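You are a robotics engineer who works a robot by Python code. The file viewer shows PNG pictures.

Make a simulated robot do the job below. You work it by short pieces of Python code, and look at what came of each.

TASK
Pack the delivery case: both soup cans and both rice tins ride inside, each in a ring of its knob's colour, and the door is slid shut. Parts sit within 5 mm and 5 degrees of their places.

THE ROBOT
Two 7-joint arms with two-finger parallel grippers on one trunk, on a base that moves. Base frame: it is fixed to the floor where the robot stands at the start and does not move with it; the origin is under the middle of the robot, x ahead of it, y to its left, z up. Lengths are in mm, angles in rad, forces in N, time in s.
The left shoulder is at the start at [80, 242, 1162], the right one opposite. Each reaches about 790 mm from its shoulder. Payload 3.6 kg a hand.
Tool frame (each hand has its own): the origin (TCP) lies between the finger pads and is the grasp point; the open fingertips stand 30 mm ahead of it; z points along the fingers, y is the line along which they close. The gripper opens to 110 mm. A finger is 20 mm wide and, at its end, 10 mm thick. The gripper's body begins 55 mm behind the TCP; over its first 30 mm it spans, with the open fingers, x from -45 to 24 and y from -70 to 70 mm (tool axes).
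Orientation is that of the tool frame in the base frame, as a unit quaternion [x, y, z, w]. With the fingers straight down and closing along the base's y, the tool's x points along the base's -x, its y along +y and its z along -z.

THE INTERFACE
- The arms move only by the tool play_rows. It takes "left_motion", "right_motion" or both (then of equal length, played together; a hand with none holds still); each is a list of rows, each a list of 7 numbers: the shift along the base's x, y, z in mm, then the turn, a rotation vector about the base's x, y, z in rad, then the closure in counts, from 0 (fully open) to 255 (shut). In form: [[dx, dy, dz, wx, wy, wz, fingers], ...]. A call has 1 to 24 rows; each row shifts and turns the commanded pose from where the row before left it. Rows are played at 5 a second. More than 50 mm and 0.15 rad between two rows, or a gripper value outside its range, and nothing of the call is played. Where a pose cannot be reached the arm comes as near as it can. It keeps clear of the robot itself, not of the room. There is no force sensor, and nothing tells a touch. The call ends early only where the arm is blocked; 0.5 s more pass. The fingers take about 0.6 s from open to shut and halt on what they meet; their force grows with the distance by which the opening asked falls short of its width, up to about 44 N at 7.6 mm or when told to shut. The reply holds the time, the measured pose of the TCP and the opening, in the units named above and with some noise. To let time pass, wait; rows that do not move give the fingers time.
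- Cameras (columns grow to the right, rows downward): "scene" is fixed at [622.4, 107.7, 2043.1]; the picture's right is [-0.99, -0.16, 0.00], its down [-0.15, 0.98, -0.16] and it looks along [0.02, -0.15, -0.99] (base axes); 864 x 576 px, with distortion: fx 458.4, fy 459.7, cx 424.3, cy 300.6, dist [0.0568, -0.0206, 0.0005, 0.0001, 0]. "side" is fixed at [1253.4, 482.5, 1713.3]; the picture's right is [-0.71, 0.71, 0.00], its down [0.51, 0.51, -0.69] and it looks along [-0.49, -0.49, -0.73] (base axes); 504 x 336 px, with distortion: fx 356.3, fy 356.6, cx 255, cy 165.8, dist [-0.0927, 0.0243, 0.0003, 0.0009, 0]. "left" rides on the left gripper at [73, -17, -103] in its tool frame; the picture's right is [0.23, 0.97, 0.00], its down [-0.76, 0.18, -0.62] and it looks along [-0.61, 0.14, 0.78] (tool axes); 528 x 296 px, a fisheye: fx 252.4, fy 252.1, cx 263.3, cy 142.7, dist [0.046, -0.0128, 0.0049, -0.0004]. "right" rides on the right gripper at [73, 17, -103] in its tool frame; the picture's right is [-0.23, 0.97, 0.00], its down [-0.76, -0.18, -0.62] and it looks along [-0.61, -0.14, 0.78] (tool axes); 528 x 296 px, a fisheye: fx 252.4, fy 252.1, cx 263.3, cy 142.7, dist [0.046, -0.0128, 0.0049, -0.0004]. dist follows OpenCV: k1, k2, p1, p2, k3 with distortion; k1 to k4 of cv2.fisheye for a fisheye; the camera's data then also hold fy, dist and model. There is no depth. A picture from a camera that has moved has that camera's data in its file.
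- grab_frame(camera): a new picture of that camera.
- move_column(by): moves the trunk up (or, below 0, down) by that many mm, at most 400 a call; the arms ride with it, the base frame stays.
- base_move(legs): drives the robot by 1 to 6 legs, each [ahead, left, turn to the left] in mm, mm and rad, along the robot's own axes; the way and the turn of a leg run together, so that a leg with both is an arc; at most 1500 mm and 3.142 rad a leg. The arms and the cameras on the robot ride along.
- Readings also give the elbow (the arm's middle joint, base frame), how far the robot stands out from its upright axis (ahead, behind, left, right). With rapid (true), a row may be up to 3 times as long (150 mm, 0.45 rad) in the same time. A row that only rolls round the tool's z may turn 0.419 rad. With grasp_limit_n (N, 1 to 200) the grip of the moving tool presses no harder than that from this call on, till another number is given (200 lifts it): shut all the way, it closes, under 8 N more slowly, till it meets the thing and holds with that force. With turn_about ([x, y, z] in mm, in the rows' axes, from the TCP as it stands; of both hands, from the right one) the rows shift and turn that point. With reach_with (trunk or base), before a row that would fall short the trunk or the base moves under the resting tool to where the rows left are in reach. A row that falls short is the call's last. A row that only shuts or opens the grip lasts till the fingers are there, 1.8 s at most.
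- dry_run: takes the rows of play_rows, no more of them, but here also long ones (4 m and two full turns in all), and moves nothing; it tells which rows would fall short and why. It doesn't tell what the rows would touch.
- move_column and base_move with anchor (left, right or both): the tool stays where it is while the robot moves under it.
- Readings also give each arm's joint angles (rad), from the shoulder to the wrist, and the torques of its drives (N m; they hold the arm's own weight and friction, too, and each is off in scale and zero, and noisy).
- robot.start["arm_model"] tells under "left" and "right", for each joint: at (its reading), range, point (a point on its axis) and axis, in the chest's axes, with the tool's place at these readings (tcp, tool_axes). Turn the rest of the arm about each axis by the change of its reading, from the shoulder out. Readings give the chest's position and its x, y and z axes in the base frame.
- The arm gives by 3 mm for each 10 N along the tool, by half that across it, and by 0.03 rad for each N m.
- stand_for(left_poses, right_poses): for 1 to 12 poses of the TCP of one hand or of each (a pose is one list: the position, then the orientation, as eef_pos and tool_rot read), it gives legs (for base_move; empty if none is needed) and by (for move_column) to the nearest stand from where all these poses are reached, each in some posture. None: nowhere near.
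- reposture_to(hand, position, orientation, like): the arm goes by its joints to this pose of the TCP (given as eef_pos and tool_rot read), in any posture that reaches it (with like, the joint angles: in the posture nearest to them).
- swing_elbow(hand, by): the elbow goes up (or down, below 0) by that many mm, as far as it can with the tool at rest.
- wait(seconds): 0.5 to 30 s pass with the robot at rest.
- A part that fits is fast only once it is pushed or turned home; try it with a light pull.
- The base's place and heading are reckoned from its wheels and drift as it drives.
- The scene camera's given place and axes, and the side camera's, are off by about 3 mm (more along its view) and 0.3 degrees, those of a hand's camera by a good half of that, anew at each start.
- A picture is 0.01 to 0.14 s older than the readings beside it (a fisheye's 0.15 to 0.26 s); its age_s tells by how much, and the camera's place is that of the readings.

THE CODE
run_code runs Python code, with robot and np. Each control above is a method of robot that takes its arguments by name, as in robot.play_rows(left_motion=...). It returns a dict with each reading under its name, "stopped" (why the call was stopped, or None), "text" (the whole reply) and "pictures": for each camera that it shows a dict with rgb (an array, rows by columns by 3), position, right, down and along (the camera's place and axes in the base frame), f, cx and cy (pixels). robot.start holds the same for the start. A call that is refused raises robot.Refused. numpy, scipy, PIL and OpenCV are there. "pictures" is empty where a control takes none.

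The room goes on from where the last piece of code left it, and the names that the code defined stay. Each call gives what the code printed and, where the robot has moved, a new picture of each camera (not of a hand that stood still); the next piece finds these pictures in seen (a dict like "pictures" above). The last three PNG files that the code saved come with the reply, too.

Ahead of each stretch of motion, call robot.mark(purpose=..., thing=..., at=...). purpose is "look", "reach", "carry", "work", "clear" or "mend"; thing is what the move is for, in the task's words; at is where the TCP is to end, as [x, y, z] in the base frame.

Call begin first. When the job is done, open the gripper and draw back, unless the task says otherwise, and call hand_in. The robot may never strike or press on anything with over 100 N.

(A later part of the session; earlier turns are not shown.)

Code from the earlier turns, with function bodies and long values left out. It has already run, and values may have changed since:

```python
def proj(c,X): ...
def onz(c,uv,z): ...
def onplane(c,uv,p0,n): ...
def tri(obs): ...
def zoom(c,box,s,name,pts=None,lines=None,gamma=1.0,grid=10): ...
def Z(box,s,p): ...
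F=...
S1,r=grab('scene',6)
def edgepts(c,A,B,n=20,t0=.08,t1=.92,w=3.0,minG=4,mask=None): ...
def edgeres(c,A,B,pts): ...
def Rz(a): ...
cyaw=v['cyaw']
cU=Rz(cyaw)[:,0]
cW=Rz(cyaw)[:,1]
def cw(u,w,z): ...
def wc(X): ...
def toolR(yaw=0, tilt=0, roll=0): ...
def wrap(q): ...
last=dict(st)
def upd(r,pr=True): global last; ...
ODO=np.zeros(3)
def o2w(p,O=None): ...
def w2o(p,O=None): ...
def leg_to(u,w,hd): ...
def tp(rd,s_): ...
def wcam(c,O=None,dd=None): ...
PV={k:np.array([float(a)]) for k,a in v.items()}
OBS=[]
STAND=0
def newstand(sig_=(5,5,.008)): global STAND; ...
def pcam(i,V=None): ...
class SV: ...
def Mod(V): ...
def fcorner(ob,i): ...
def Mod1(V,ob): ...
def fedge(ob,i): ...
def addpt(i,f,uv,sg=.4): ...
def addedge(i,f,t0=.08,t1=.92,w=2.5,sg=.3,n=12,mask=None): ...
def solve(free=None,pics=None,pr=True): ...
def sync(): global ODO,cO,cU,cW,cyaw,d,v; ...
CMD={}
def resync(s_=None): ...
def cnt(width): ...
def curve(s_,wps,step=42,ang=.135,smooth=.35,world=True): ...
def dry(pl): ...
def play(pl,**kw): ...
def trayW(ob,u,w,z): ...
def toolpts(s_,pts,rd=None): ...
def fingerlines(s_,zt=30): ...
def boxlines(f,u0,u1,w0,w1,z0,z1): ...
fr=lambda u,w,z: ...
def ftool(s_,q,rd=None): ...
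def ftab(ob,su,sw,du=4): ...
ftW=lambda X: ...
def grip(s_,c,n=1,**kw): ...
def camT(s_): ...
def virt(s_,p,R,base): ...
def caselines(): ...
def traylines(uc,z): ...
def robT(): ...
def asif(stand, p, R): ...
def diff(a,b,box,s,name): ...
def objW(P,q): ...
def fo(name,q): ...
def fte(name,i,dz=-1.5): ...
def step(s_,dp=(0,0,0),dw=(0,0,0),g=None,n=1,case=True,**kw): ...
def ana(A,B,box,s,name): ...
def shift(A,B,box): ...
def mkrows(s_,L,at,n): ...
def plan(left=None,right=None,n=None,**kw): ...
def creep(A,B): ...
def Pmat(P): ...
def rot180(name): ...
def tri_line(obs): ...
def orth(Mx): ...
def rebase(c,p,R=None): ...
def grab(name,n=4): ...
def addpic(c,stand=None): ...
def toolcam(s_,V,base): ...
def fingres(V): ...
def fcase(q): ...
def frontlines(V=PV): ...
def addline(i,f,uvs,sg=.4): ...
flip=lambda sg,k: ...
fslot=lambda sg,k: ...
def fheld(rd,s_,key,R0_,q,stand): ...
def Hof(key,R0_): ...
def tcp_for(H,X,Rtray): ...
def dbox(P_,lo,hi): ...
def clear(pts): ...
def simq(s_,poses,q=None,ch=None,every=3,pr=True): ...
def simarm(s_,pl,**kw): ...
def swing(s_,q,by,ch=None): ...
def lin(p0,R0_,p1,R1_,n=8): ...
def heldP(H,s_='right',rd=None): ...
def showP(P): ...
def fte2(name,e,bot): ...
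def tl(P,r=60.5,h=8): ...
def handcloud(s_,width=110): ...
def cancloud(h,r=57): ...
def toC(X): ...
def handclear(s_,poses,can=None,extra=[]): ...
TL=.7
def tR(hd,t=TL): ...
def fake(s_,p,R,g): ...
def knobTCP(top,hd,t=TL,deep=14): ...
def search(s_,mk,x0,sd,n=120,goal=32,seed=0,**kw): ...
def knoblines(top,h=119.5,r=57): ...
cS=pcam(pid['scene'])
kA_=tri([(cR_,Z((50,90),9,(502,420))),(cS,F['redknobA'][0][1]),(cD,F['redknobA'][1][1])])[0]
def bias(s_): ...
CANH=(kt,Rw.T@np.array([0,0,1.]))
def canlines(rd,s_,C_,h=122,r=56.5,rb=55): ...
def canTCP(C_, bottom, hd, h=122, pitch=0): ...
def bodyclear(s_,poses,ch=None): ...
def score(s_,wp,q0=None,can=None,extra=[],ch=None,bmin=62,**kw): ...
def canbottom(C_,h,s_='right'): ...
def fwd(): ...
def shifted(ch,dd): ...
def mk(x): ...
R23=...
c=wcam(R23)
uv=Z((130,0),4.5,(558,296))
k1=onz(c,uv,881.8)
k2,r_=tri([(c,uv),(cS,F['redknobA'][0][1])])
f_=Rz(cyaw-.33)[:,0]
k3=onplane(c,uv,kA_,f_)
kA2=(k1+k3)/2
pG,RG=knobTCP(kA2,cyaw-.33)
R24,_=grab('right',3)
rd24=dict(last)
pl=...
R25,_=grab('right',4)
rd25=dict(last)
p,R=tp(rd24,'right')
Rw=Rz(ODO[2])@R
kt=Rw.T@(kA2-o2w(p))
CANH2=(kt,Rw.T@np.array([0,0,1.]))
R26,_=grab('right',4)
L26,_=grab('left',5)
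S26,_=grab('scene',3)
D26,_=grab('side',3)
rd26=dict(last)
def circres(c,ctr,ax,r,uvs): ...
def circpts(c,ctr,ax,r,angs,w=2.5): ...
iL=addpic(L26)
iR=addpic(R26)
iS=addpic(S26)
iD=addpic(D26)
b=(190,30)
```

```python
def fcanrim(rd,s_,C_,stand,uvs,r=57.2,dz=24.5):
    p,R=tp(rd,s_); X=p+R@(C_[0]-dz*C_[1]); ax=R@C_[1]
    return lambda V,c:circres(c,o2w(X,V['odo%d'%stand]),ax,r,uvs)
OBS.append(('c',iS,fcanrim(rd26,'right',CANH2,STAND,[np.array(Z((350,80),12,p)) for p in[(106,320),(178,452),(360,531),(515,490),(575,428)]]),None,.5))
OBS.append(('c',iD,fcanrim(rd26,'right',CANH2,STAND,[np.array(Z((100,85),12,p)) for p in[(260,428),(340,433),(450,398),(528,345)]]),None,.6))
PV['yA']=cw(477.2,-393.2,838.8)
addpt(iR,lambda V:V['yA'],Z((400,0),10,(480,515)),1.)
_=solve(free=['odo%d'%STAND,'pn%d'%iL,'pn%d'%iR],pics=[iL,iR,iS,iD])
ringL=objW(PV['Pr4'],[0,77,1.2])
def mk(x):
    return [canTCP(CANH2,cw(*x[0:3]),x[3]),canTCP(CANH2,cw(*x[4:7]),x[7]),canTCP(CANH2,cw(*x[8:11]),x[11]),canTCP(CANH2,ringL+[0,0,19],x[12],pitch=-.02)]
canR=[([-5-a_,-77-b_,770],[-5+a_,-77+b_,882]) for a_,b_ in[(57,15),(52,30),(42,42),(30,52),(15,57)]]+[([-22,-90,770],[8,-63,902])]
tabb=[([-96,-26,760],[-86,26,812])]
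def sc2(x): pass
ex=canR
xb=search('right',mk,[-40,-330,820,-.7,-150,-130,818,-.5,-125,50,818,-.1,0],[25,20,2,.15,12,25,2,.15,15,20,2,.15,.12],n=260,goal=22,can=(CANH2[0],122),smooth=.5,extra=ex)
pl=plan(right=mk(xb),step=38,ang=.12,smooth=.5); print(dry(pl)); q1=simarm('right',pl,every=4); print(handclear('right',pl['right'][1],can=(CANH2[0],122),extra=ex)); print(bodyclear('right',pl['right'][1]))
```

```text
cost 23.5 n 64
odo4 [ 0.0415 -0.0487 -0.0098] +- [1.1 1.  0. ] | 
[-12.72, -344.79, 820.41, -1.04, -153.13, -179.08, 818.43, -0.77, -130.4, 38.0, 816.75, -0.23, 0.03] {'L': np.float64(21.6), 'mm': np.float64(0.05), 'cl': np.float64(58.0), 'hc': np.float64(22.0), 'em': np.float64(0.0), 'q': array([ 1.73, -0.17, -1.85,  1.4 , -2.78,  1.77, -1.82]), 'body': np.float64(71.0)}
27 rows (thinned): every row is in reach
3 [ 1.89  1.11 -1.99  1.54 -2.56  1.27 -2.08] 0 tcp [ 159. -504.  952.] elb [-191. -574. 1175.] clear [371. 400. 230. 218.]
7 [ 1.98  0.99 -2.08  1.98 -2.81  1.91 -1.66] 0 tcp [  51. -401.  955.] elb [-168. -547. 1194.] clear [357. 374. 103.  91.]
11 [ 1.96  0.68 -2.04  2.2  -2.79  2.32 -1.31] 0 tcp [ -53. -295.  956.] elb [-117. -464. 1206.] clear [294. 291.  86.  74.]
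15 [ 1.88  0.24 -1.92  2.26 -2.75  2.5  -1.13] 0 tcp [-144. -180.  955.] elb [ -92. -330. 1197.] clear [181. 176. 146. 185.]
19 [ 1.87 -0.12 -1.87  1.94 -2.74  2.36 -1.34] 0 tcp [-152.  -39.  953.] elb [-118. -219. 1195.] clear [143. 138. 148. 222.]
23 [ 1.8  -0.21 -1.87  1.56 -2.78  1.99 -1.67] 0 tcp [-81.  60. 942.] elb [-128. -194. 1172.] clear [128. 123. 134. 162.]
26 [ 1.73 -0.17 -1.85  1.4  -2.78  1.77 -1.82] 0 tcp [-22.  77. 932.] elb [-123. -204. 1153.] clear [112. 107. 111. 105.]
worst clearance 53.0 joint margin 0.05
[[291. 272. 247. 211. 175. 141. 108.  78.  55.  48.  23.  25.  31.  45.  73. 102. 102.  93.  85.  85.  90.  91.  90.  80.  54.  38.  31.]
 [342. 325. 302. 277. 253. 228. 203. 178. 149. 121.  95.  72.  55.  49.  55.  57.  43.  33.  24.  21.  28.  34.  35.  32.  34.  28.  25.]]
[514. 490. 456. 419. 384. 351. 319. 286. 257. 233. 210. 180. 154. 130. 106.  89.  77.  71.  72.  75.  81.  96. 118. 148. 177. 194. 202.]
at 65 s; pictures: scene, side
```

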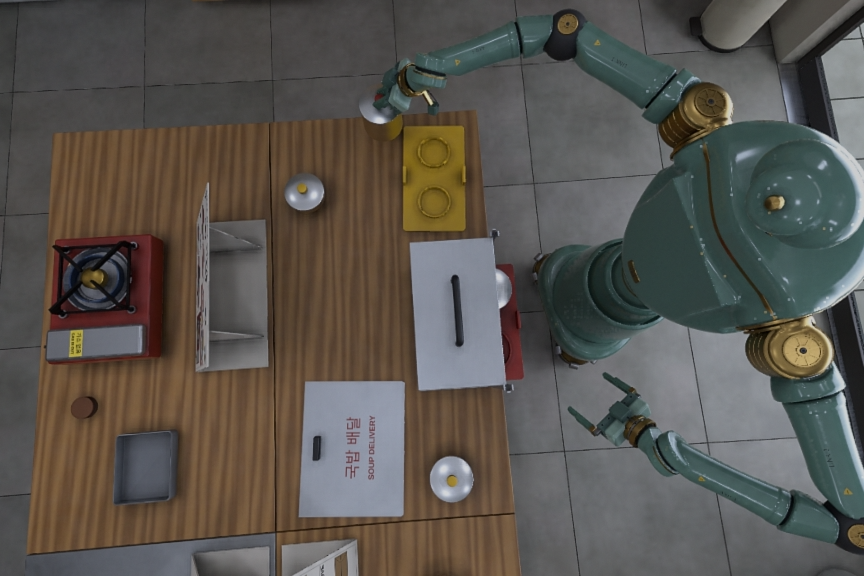

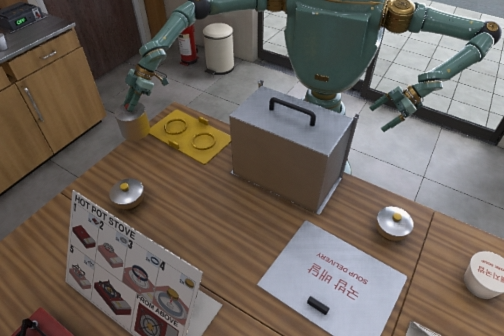

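```python
pl=plan(right=mk(xb),step=43.5,ang=.135,smooth=.5); rows=np.array(pl['right'][0]); print(len(rows),np.linalg.norm(rows[:,:3],axis=1).max(),np.linalg.norm(rows[:,3:6],axis=1).max())
print(handclear('right',pl['right'][1],can=(CANH2[0],122),extra=ex).min(1))
r=play(pl); print(last['right_joint torques'],wc(canbottom(CANH2,122)),wc(ringL))
R27,_=grab('right',4); L27,_=grab('left',5); S27,_=grab('scene',3); rd27=dict(last)
zoom(wcam(L27),(210,45,370,175),7,'a.png',gamma=.7,lines=tl(PV['Pr4'],61,9)[1:2]+canlines(rd27,'right',CANH2))
zoom(wcam(L27),(210,45,370,175),7,'b.png',gamma=.7)
zoom(wcam(R27),(100,0,480,190),3.4,'c.png',gamma=.8,lines=canlines(rd27,'right',CANH2)+frontlines(),grid=20)
```

```text
24 42.44658609495236 0.10710873716320199
[19. 23.]
t 71.1 stopped None
  left pos [202.8, 100.0, 911.8] case [-230.8  217.8  911.8] w 109.9 q [1.492, 1.644, -1.822, 2.33, 1.916, -0.574, -0.592] elb [-558.  439. 1158.]
  right pos [435.5, 11.8, 932.1] case [-24.2  79.  932.1] w 25.1 q [1.873, -0.225, -2.011, 1.407, -2.557, 1.604, -1.644] elb [-133. -188. 1190.]
  err right [-2.2  1.4 -0.1] [-2. -3.  2.] mrad
["right joints allow a turn about the tool's z of: [4.887, -1.571]"]
[27.93, 1.17, 6.86, -2.56, -2.42, -0.02, 0.03] [ -6.16  79.09 796.57] [ -4.67  77.65 777.67]
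at 71 s; pictures: scene, right, side, a.png, b.png, c.png
```

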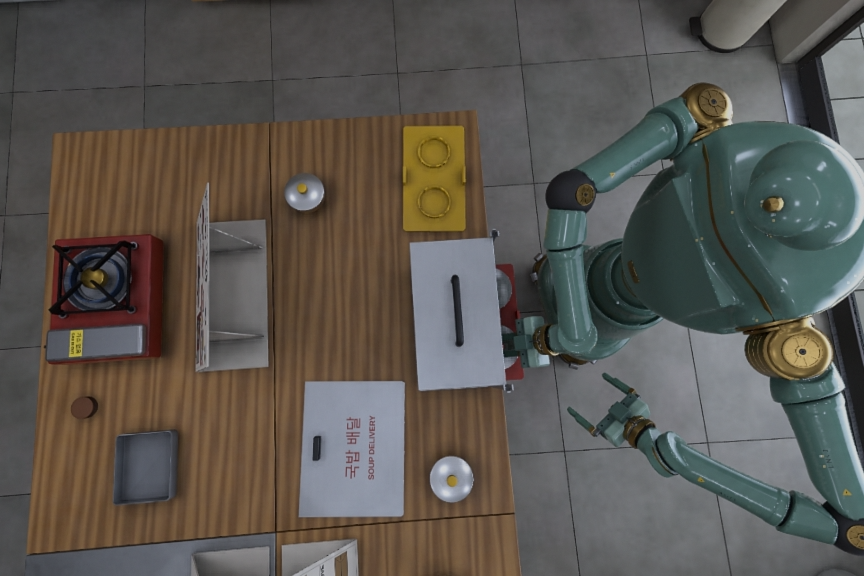

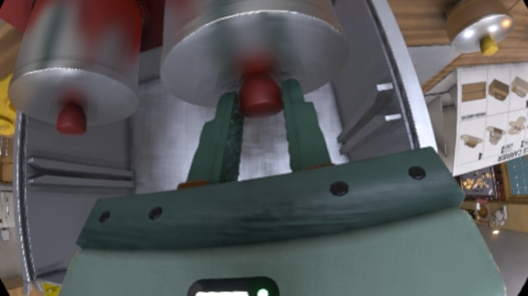

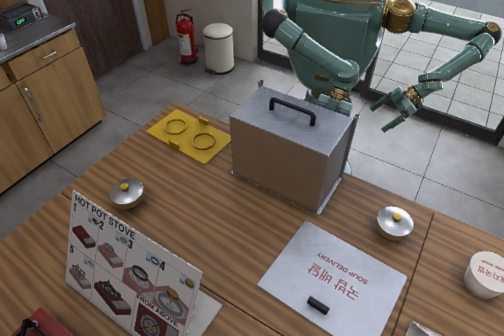

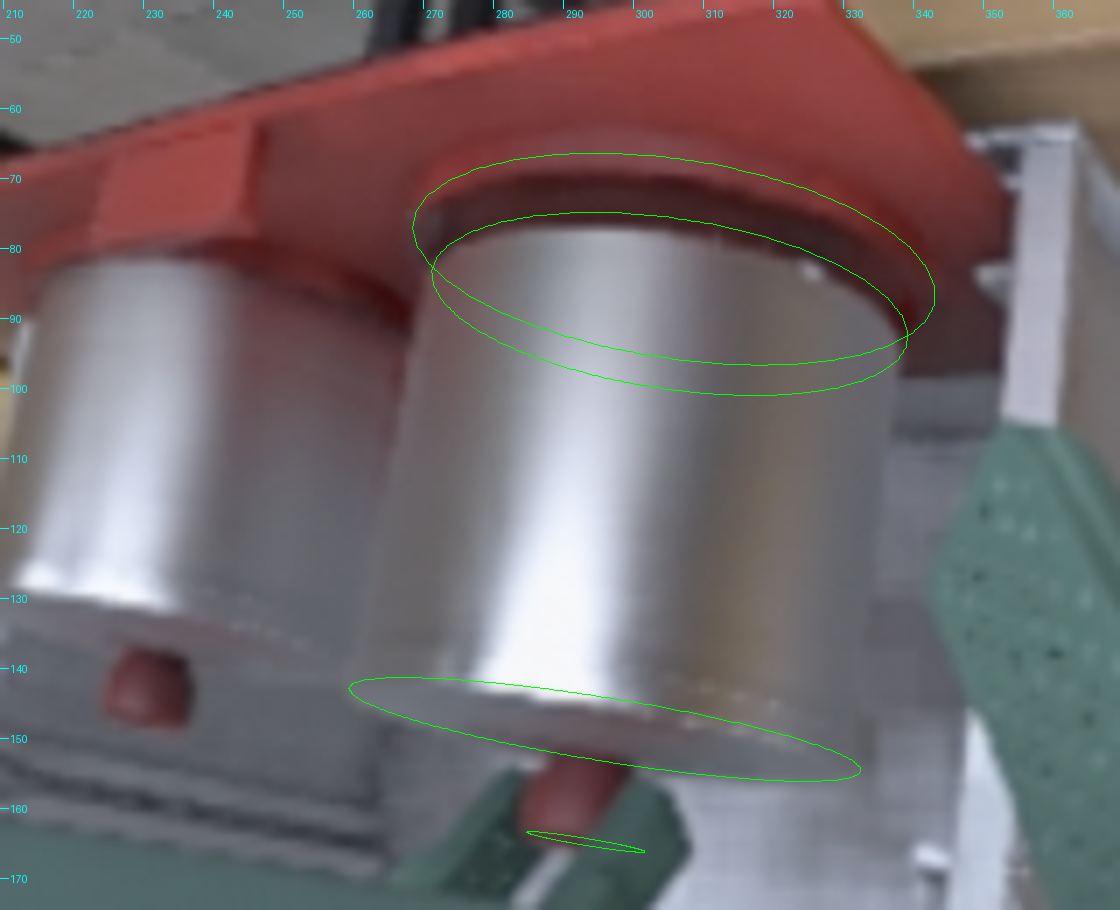

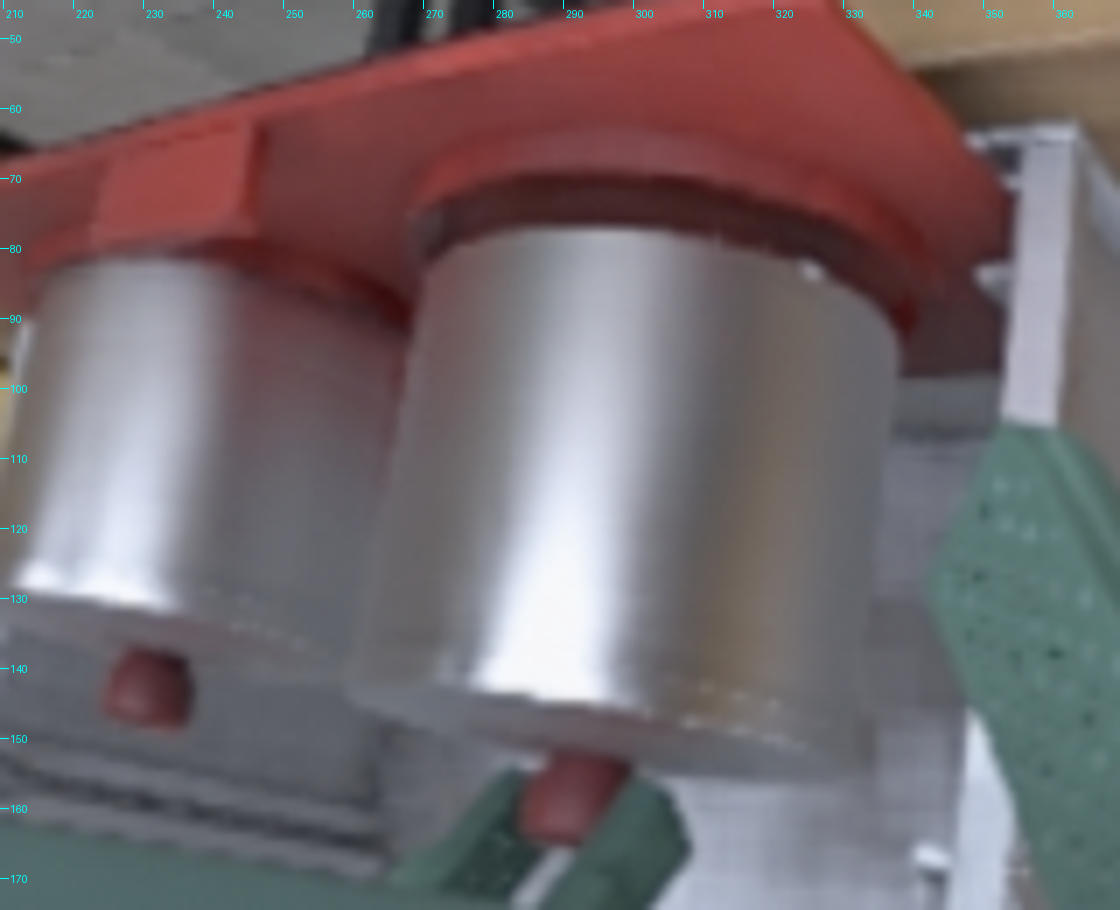

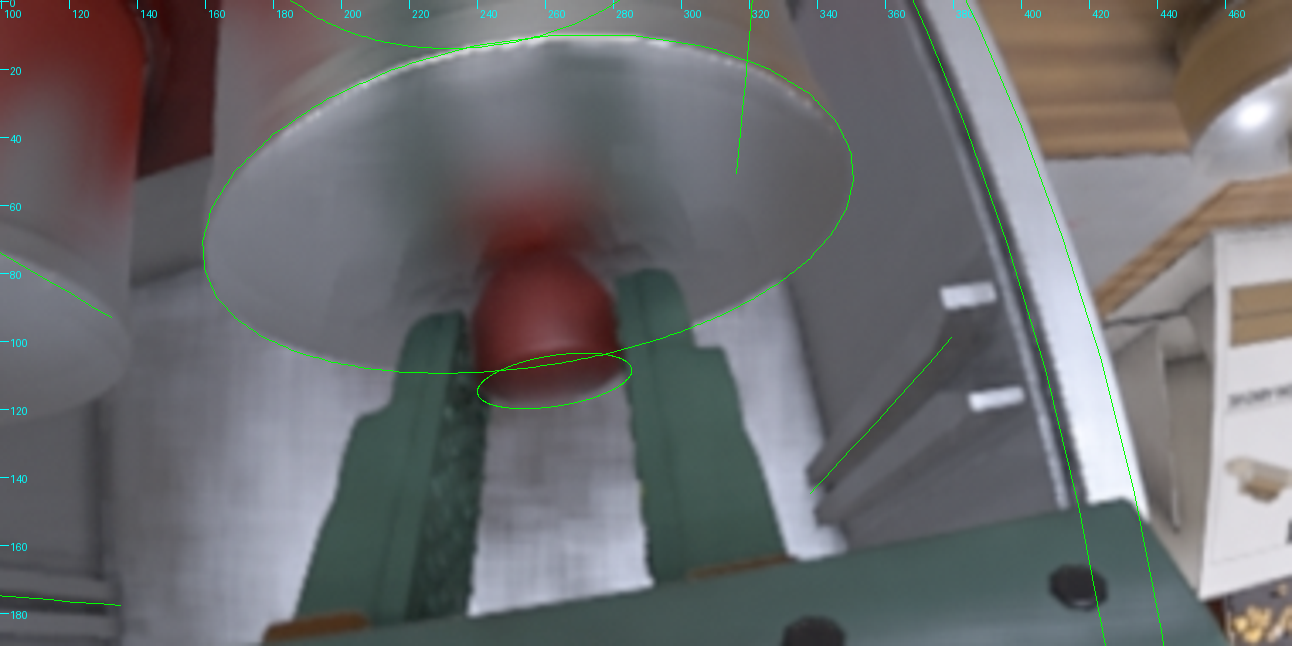

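```python
e=wc(ringL)-wc(canbottom(CANH2,122)); pc=o2w(CMD['right'][0]); lat=1.2*cU-.6*cW
pl=plan(right=[(pc+lat+[0,0,-5],None),(pc+lat+[0,0,e[2]-1.5],None)],n=5); r=play(pl); print(last['right_joint torques'],wc(canbottom(CANH2,122)))
L28,_=grab('left',5); rd28=dict(last)
zoom(wcam(L28),(210,45,370,175),7,'b.png',gamma=.7)
```

```text
t 72.4 stopped None
  left pos [202.3, 99.8, 912.0] case [-231.3  217.7  912. ] w 109.9 q [1.492, 1.644, -1.822, 2.33, 1.916, -0.574, -0.592] elb [-558.  439. 1158.]
  right pos [437.3, 12.2, 914.9] case [-22.3  79.  914.9] w 25.1 q [1.834, -0.237, -2.039, 1.379, -2.578, 1.58, -1.623] elb [-131. -185. 1178.]
  err right [-1.7  2.1  3.1] [ 3. -9.  1.] mrad
["right joints allow a turn about the tool's z of: [4.712, -1.571]"]
[20.94, 0.43, 5.02, -1.34, -0.48, 0.2, 0.05] [ -3.4   79.58 779.5 ]
at 72 s; pictures: scene, right, side, b.png
```

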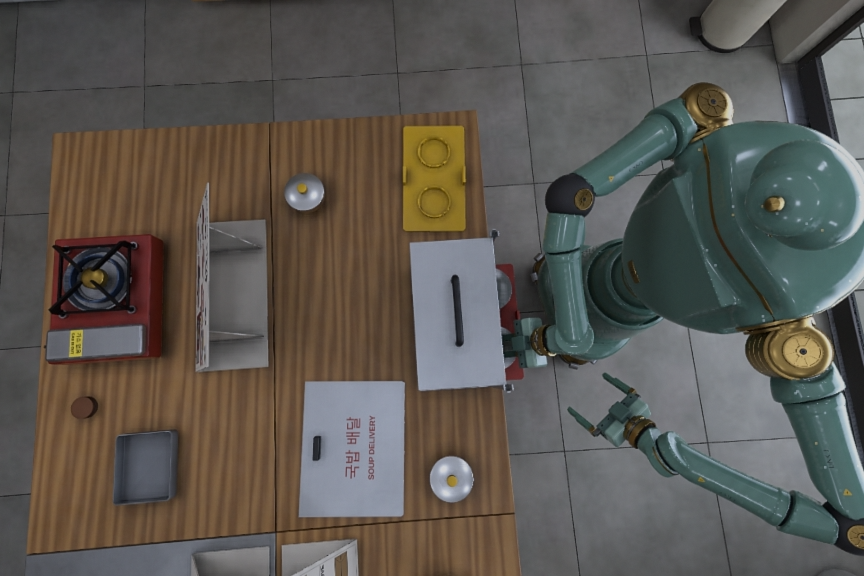

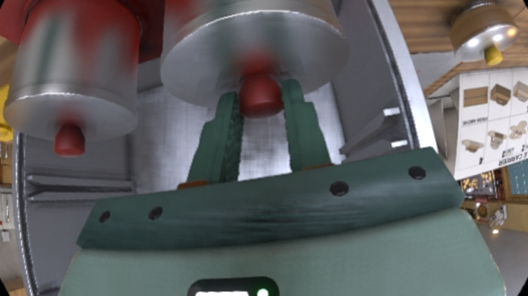

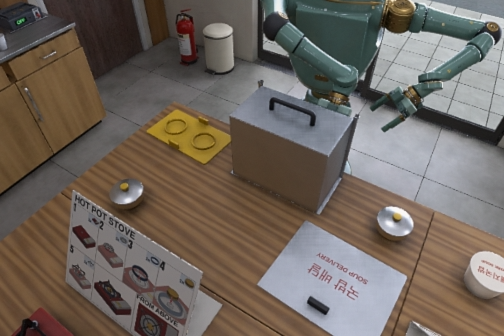

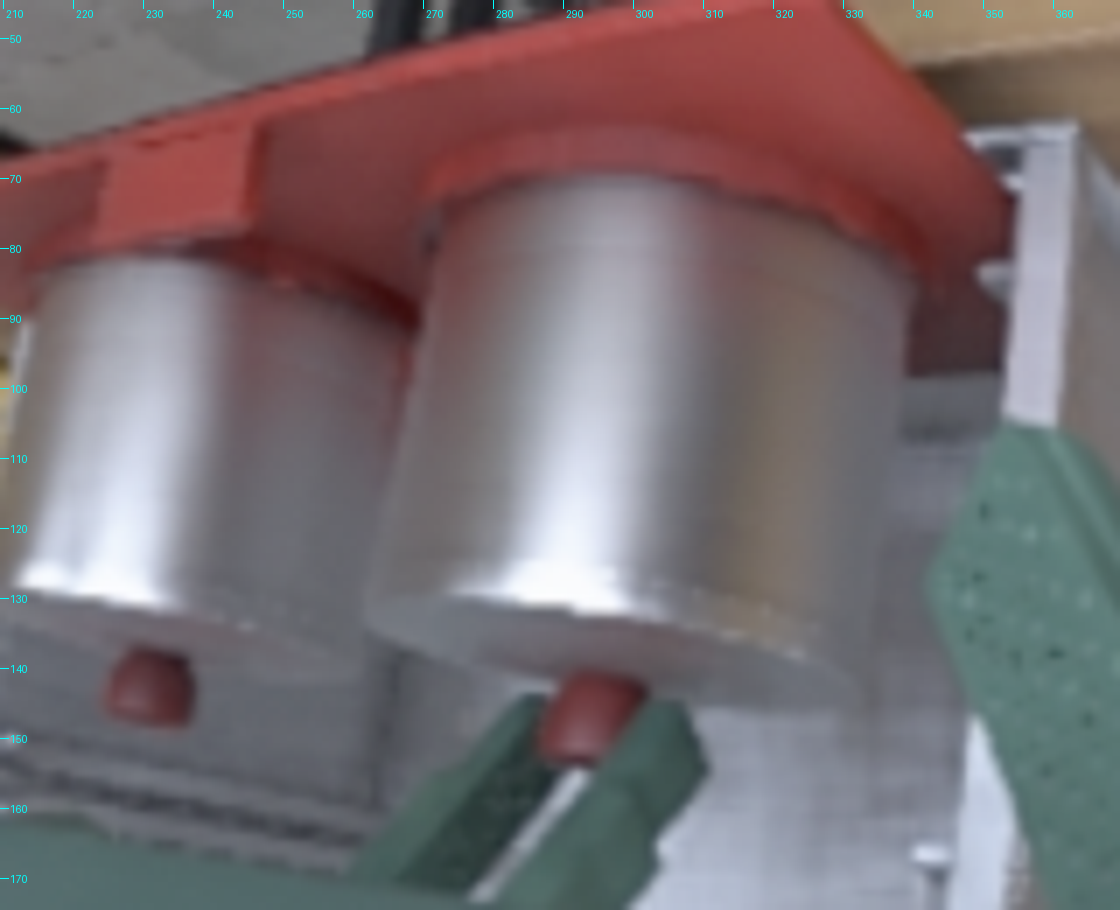

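```python
robot.mark(purpose='clear',thing='soup can',at=[float(x) for x in w2o(cw(-60,70,945))])
grip('right',cnt(46)); print(last['right_joint torques'])
L29,_=grab('left',4); R29,_=grab('right',4); rd29=dict(last); print(shift(L28,L29,(268,122,325,142)))
def pushTCP(u,z,hd=0.,t=TL,w=0.5):
    R=toolR(cyaw+hd,t); return cw(u,w,z)-R@[-10,0,30],R
R0w=Rz(ODO[2])@CMD['right'][1]
canL=[([-5-a_,77-b_,770],[-5+a_,77+b_,882]) for a_,b_ in[(57,15),(52,30),(42,42),(30,52),(15,57)]]
pS,RS=pushTCP(-104,789,.12); pE,RE=pushTCP(-12,790,.12); print(wc(pS),wc(pE))
wp=[(o2w(CMD['right'][0])-34*R0w[:,2]+[0,0,4],None,cnt(46)),(cw(-112,35,915),tR(.1),cnt(20)),(pS+[0,0,30]-4*cU,RS,255),(pS,RS,255)]
pl=plan(right=wp,smooth=.5); print(dry(pl)); q1=simarm('right',pl,every=2); print(handclear('right',pl['right'][1],extra=canL+canR),bodyclear('right',pl['right'][1]))
simq('right',lin(pS,RS,pE+20*cU,RE,4),q=q1,every=1)
zoom(wcam(R29),(0,110,160,230),7,'a.png',gamma=.8,lines=frontlines())
zoom(wcam(R29),(320,60,450,170),8,'b.png',gamma=.8,lines=frontlines())
```

```text
t 73.1 stopped None
  left pos [202.3, 99.6, 912.0] case [-231.4  217.5  912. ] w 109.9 q [1.492, 1.644, -1.822, 2.33, 1.916, -0.574, -0.592] elb [-558.  439. 1158.]
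  right pos [436.2, 11.9, 912.0] case [-23.5  79.  912. ] w 45.9 q [1.827, -0.236, -2.037, 1.374, -2.574, 1.574, -1.625] elb [-131. -186. 1177.]
[20.64, -0.02, 5.14, -1.76, -0.79, 0.07, 0.06]
[-0.15  0.17  1.  ]
[-130.78   -2.73  805.5 ] [-38.78  -2.73 806.5 ]
8 rows: every row is in reach
1 [ 1.91 -0.21 -2.01  1.56 -2.57  1.66 -1.57] 0 tcp [-59.  67. 935.] elb [-130. -195. 1203.] clear [154. 149. 148. 140.]
3 [ 1.91 -0.18 -2.06  1.82 -2.67  1.71 -1.4 ] 0 tcp [-113.   32.  907.] elb [-125. -204. 1200.] clear [149. 144. 147. 186.]
5 [ 1.79 -0.18 -2.2   1.88 -2.82  1.7  -1.26] 0 tcp [-132.    2.  844.] elb [-122. -204. 1162.] clear [118. 113. 121. 204.]
7 [ 1.71 -0.2  -2.28  1.81 -2.86  1.65 -1.2 ] 0 tcp [-131.   -3.  806.] elb [-126. -200. 1136.] clear [103.  98. 108. 202.]
worst clearance 98.0 joint margin 0.0
[[17. 24. 21. 29. 43. 59. 61. 59.]] [191. 163. 131. 103.  91.  79.  78.  79.]
0 [ 1.71 -0.16 -2.28  1.76 -2.85  1.58 -1.25] 0 tcp [-103.   -3.  806.] elb [-120. -213. 1137.] clear [100.  95. 101. 174.]
1 [ 1.71 -0.12 -2.27  1.7  -2.82  1.51 -1.29] 0 tcp [-75.  -3. 806.] elb [-115. -224. 1136.] clear [ 99.  94.  93. 146.]
2 [ 1.71 -0.08 -2.26  1.63 -2.8   1.44 -1.34] 0 tcp [-47.  -3. 806.] elb [-111. -234. 1135.] clear [ 99.  94.  84. 118.]
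3 [ 1.7  -0.06 -2.24  1.55 -2.77  1.37 -1.39] 0 tcp [-19.  -3. 807.] elb [-108. -242. 1132.] clear [98. 93. 72. 90.]
at 73 s; pictures: scene, right, side, a.png, b.png
```

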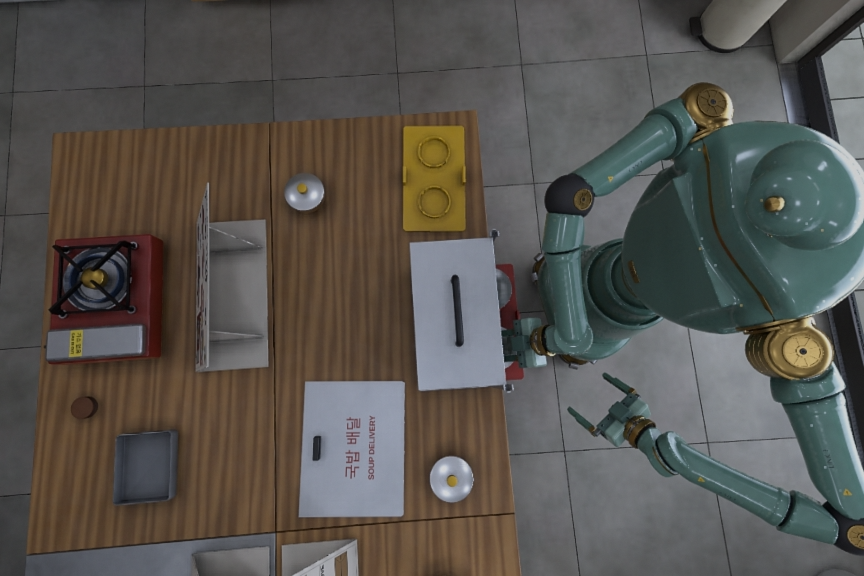

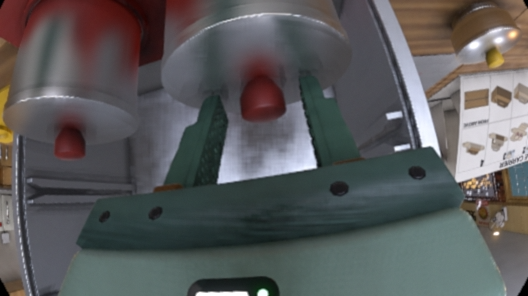

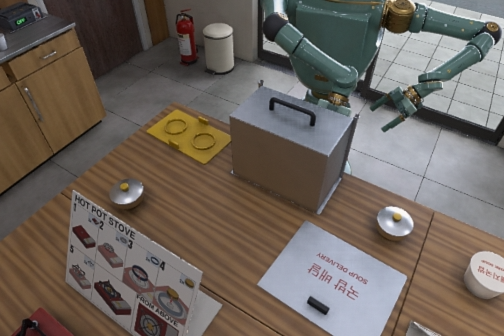

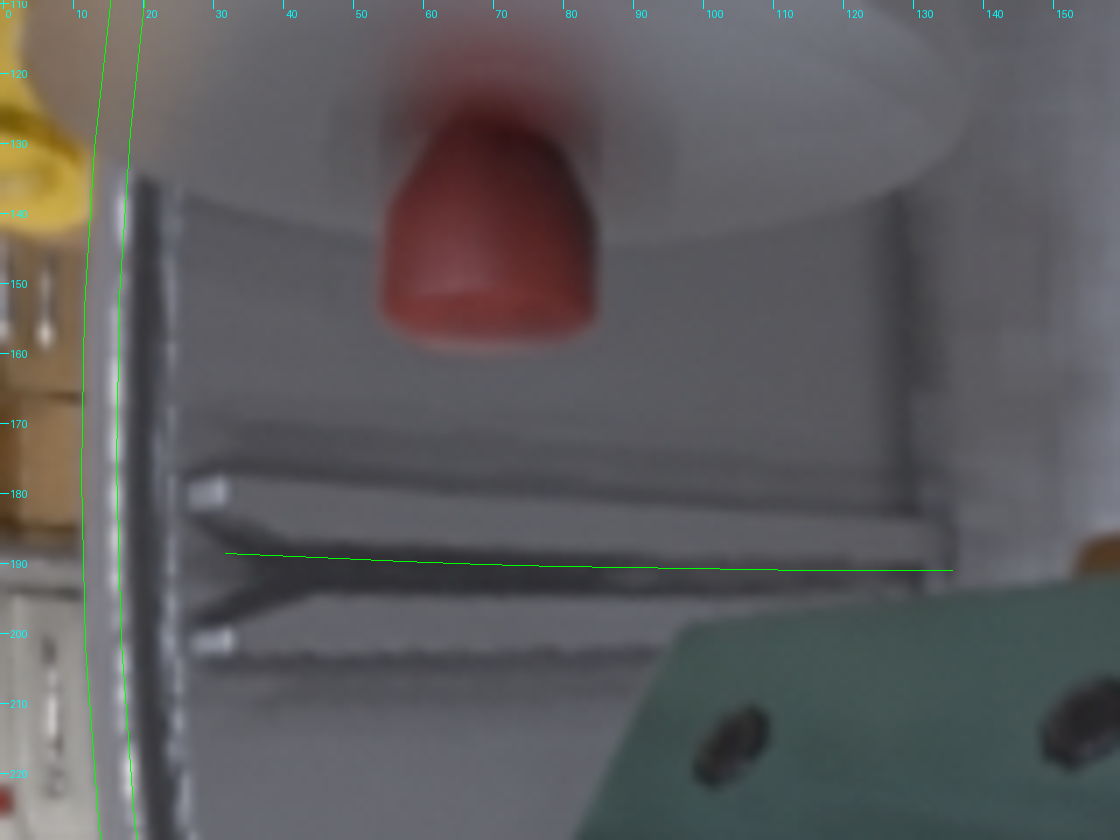

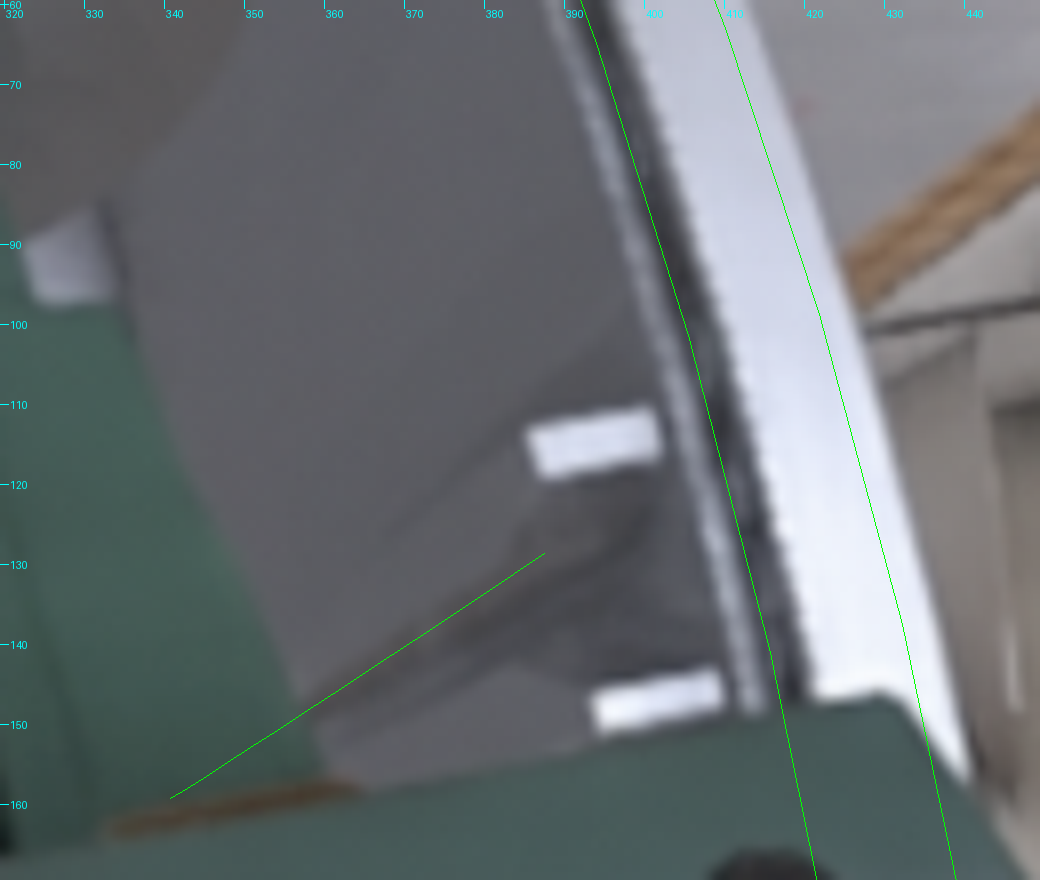

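```python
pS,RS=pushTCP(-103,789,.15,.55,2); pE,RE=pushTCP(-12,790,.15,.55,2)
wp=[(o2w(CMD['right'][0])-34*R0w[:,2]+[0,0,4],None,cnt(46)),(cw(-112,35,915),tR(.1,.62),cnt(20)),(pS+[0,0,30]-4*cU,RS,255),(pS,RS,255)]
pl=plan(right=wp,smooth=.5); print(dry(pl)); q1=simarm('right',pl,every=8); print(handclear('right',pl['right'][1],extra=canL+canR))
robot.mark(purpose='reach',thing='red tray',at=[float(x) for x in w2o(pS)])
r=play(pl); print(last['right_joint torques'])
R30,_=grab('right',3); L30,_=grab('left',3); S30,_=grab('scene',3); rd30=dict(last)
zoom(wcam(R30),(150,0,400,170),4.5,'a.png',gamma=.8,lines=tl(PV['Pr4'],61,9)+fingerlines('right'))
zoom(wcam(L30),(170,40,370,175),6,'b.png',gamma=.7)
```

```text
8 rows: every row is in reach
7 [ 1.68 -0.09 -2.17  1.8  -2.75  1.55 -1.37] 0 tcp [-127.   -2.  809.] elb [-113. -231. 1130.] clear [ 96.  91.  96. 175.]
worst clearance 91.0 joint margin 0.11
[[16. 24. 21. 29. 43. 58. 60. 59.]]
t 75.1 stopped None
  left pos [200.2, 99.4, 911.9] case [-233.4  217.8  911.9] w 109.9 q [1.494, 1.648, -1.819, 2.334, 1.918, -0.578, -0.588] elb [-561.  438. 1154.]
  right pos [352.0, -88.7, 811.0] case [-128.3    0.1  811. ] w 0.0 q [1.693, -0.096, -2.173, 1.81, -2.751, 1.559, -1.36] elb [-114. -226. 1133.]
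  err right [-1.8  1.4  1.7] [0. 1. 4.] mrad
["right joints allow a turn about the tool's z of: [4.363, -2.094]"]
[18.42, -0.49, 5.31, 0.05, -0.53, 0.09, 0.06]
at 75 s; pictures: scene, right, side, a.png, b.png
```

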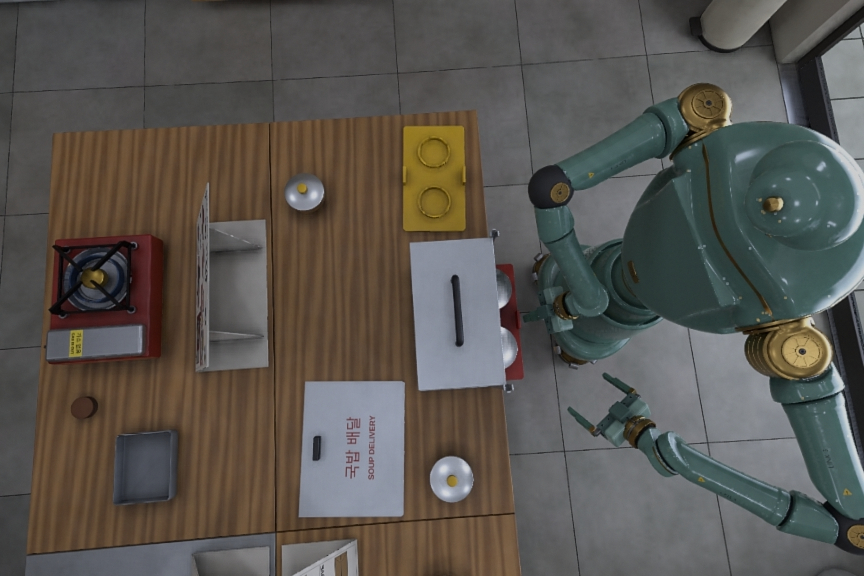

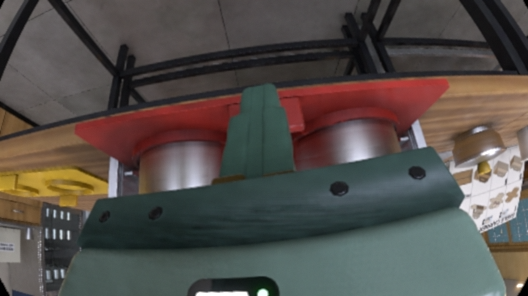

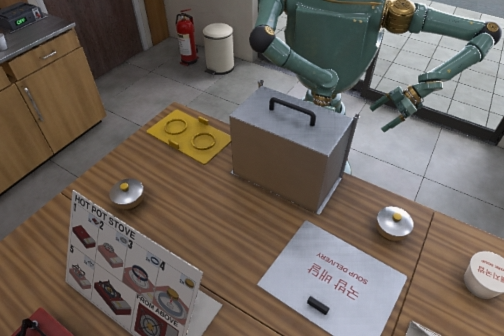

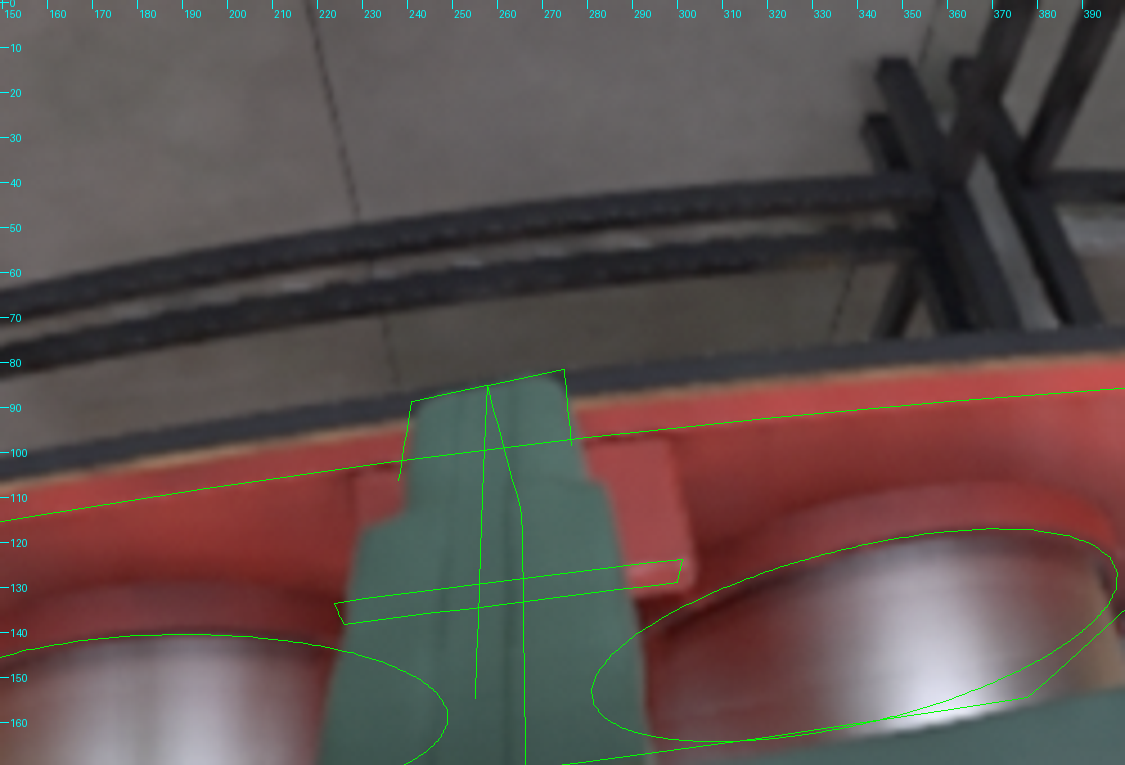

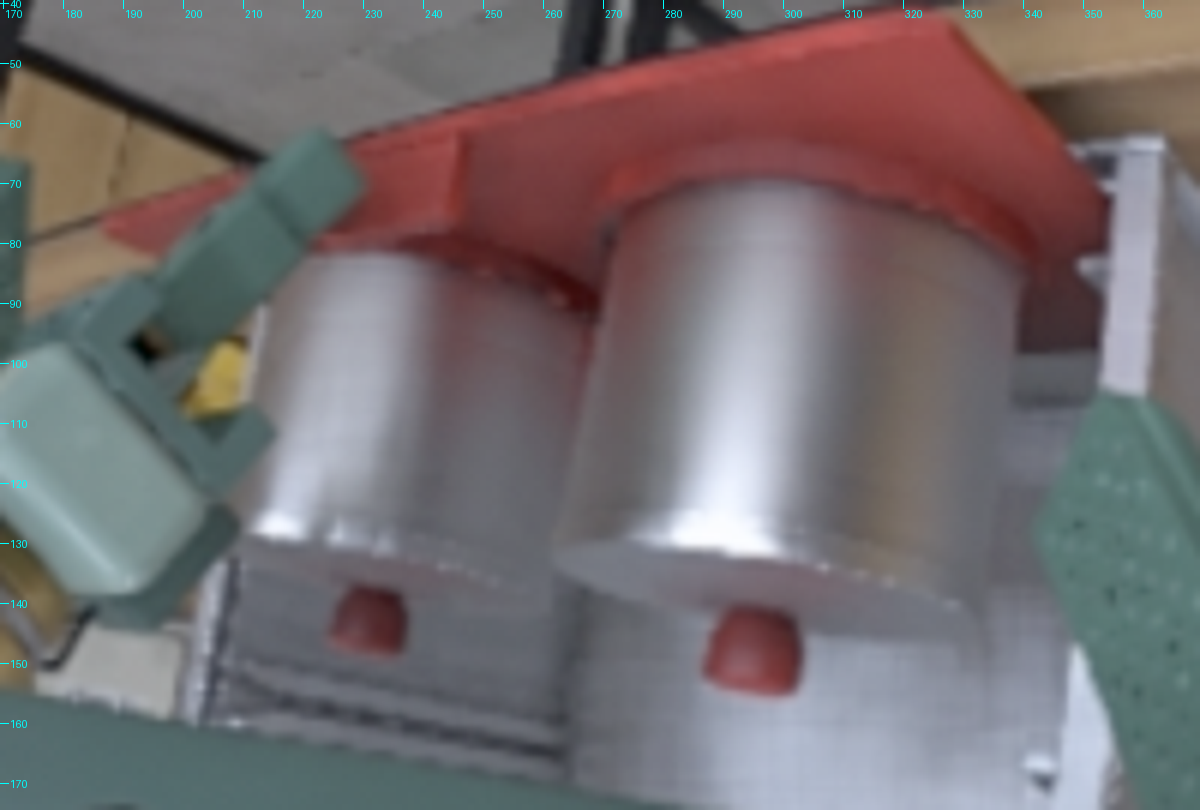

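```python
robot.mark(purpose='work',thing='red tray',at=[float(x) for x in w2o(pE+19*cU)])
def caseshift(S_):
    c=wcam(S_); out=[]
    for e,a_,b_ in[(2,.1,.9),(3,.1,.7),(1,.3,.9)]:
        A,B=fedge('case',e)(PV); pts=edgepts(c,A,B,t0=a_,t1=b_,w=3); r_=edgeres(c,A,B,pts); out.append(np.round(np.percentile(r_,[20,50,80])*2.2,1))
    return out
print(caseshift(S1))
step('right',(28,0,0),n=3)
S31,_=grab('scene',3); print(caseshift(S31))
```

```text
[array([-0.3, -0.1,  0. ]), array([-0.7, -0.4, -0.2]), array([-0.7, -0.2,  0.2])]
t 76.1 stopped None
  left pos [199.7, 99.3, 911.9] case [-234.   217.8  911.9] w 109.9 q [1.494, 1.648, -1.819, 2.332, 1.918, -0.578, -0.588] elb [-561.  438. 1154.]
  right pos [377.7, -82.8, 809.9] case [-102.     0.   809.9] w 0.0 q [1.693, -0.058, -2.164, 1.756, -2.714, 1.489, -1.412] elb [-108. -242. 1131.]
  err right [-3.3  0.9  0.6] [-0.  6.  4.] mrad
["right joints allow a turn about the tool's z of: [4.538, -2.094]"]
  tq [21.77, 1.48, 4.36, -2.14, -1.71, 0.42, 0.05]
[array([-0.2, -0.1,  0. ]), array([-0.7, -0.4, -0.2]), array([-0.7, -0.4,  0. ])]
at 76 s; pictures: scene, right, side
```

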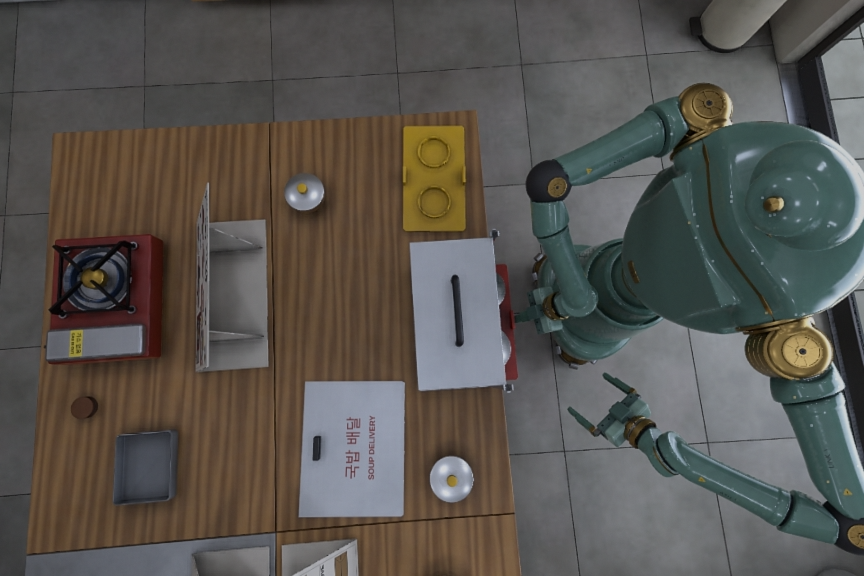

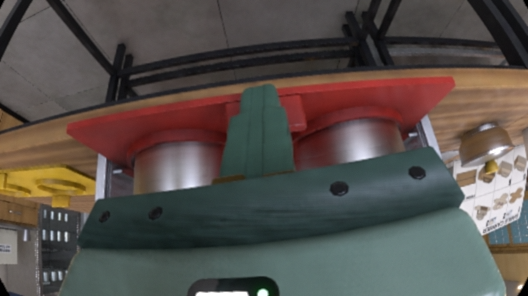

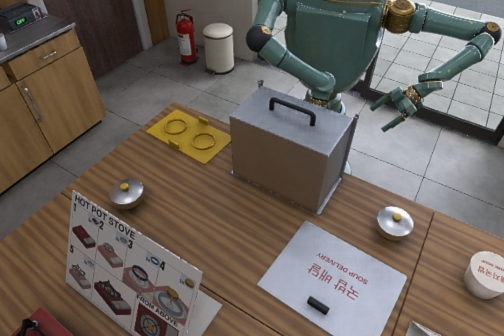

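```python
def tipu():
    p,R=tp(last,'right'); return wc(o2w(p+R@[-10,0,30]))
step('right',(77,0,1),n=7); print(tipu())
S32,_=grab('scene',3); print(caseshift(S32))
R32,_=grab('right',3); L32,_=grab('left',3)
zoom(wcam(L32),(190,40,380,175),6,'b.png',gamma=.7)
```

```text
t 78.0 stopped None
  left pos [200.0, 99.3, 912.0] case [-233.7  217.7  912. ] w 109.9 q [1.494, 1.648, -1.82, 2.332, 1.918, -0.578, -0.59] elb [-559.  439. 1156.]
  right pos [452.1, -66.2, 810.7] case [-25.7  -0.7 810.7] w 0.0 q [1.676, 0.012, -2.129, 1.55, -2.615, 1.323, -1.59] elb [-104. -259. 1127.]
  err right [-3.9  0.   0.4] [-1.  6.  5.] mrad
["right joints allow a turn about the tool's z of: [4.712, -1.745]"]
  tq [24.55, 0.55, 5.37, -2.62, -1.99, -0.06, 0.03]
[ -1.93   3.07 790.22]
[array([-0.3,  0. ,  0. ]), array([-0.7, -0.4, -0.2]), array([-0.9, -0.3, -0.2])]
at 78 s; pictures: scene, right, side, b.png
```

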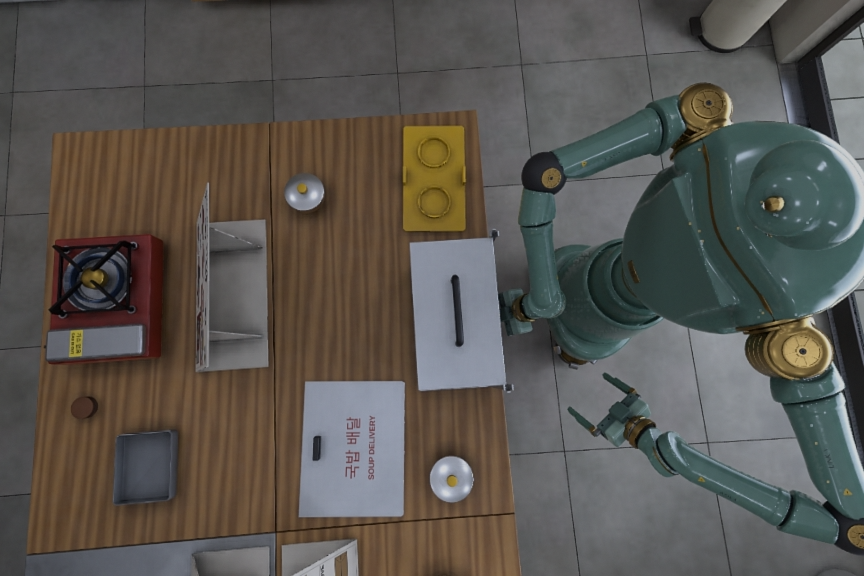

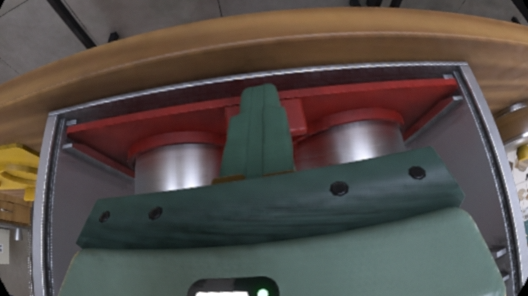

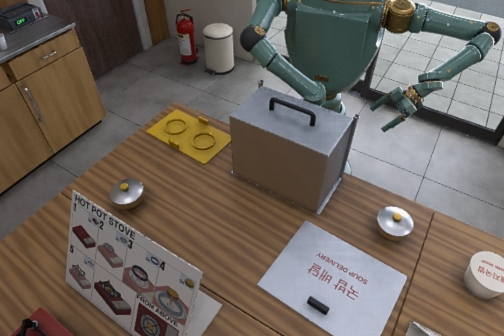

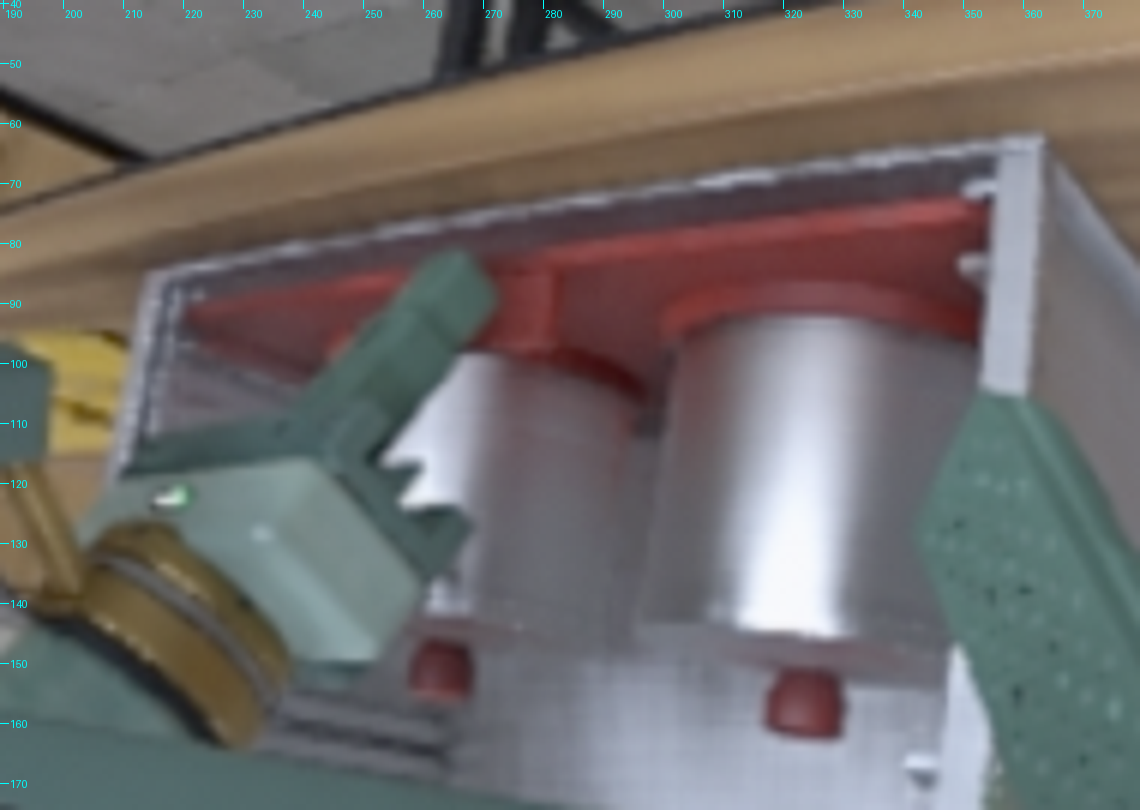

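```python
step('right',(11,0,0),n=2); print(tipu())
S33,_=grab('scene',3); print(caseshift(S33))
R33,_=grab('right',4); L33,_=grab('left',4); rd33=dict(last)
zoom(wcam(R33),(30,50,500,180),2.8,'a.png',gamma=.7,grid=20)
```

```text
t 78.8 stopped None
  left pos [201.8, 100.1, 911.5] case [-231.7  218.1  911.5] w 109.9 q [1.494, 1.648, -1.82, 2.332, 1.918, -0.578, -0.59] elb [-559.  439. 1156.]
  right pos [460.3, -63.9, 811.6] case [-17.2  -0.3 811.6] w 0.0 q [1.672, 0.016, -2.122, 1.518, -2.594, 1.3, -1.618] elb [-105. -259. 1127.]
  err right [-6.4 -0.2  1.3] [-2.  9.  8.] mrad
["right joints allow a turn about the tool's z of: [4.887, -1.745]"]
  tq [28.08, 2.32, 5.04, -3.65, -2.61, 0.35, 0.01]
[  6.49   3.49 791.03]
[array([-0.2,  0. ,  0. ]), array([-0.7, -0.4, -0.2]), array([-0.5,  0. ,  0.2])]
at 79 s; pictures: scene, right, side, a.png
```

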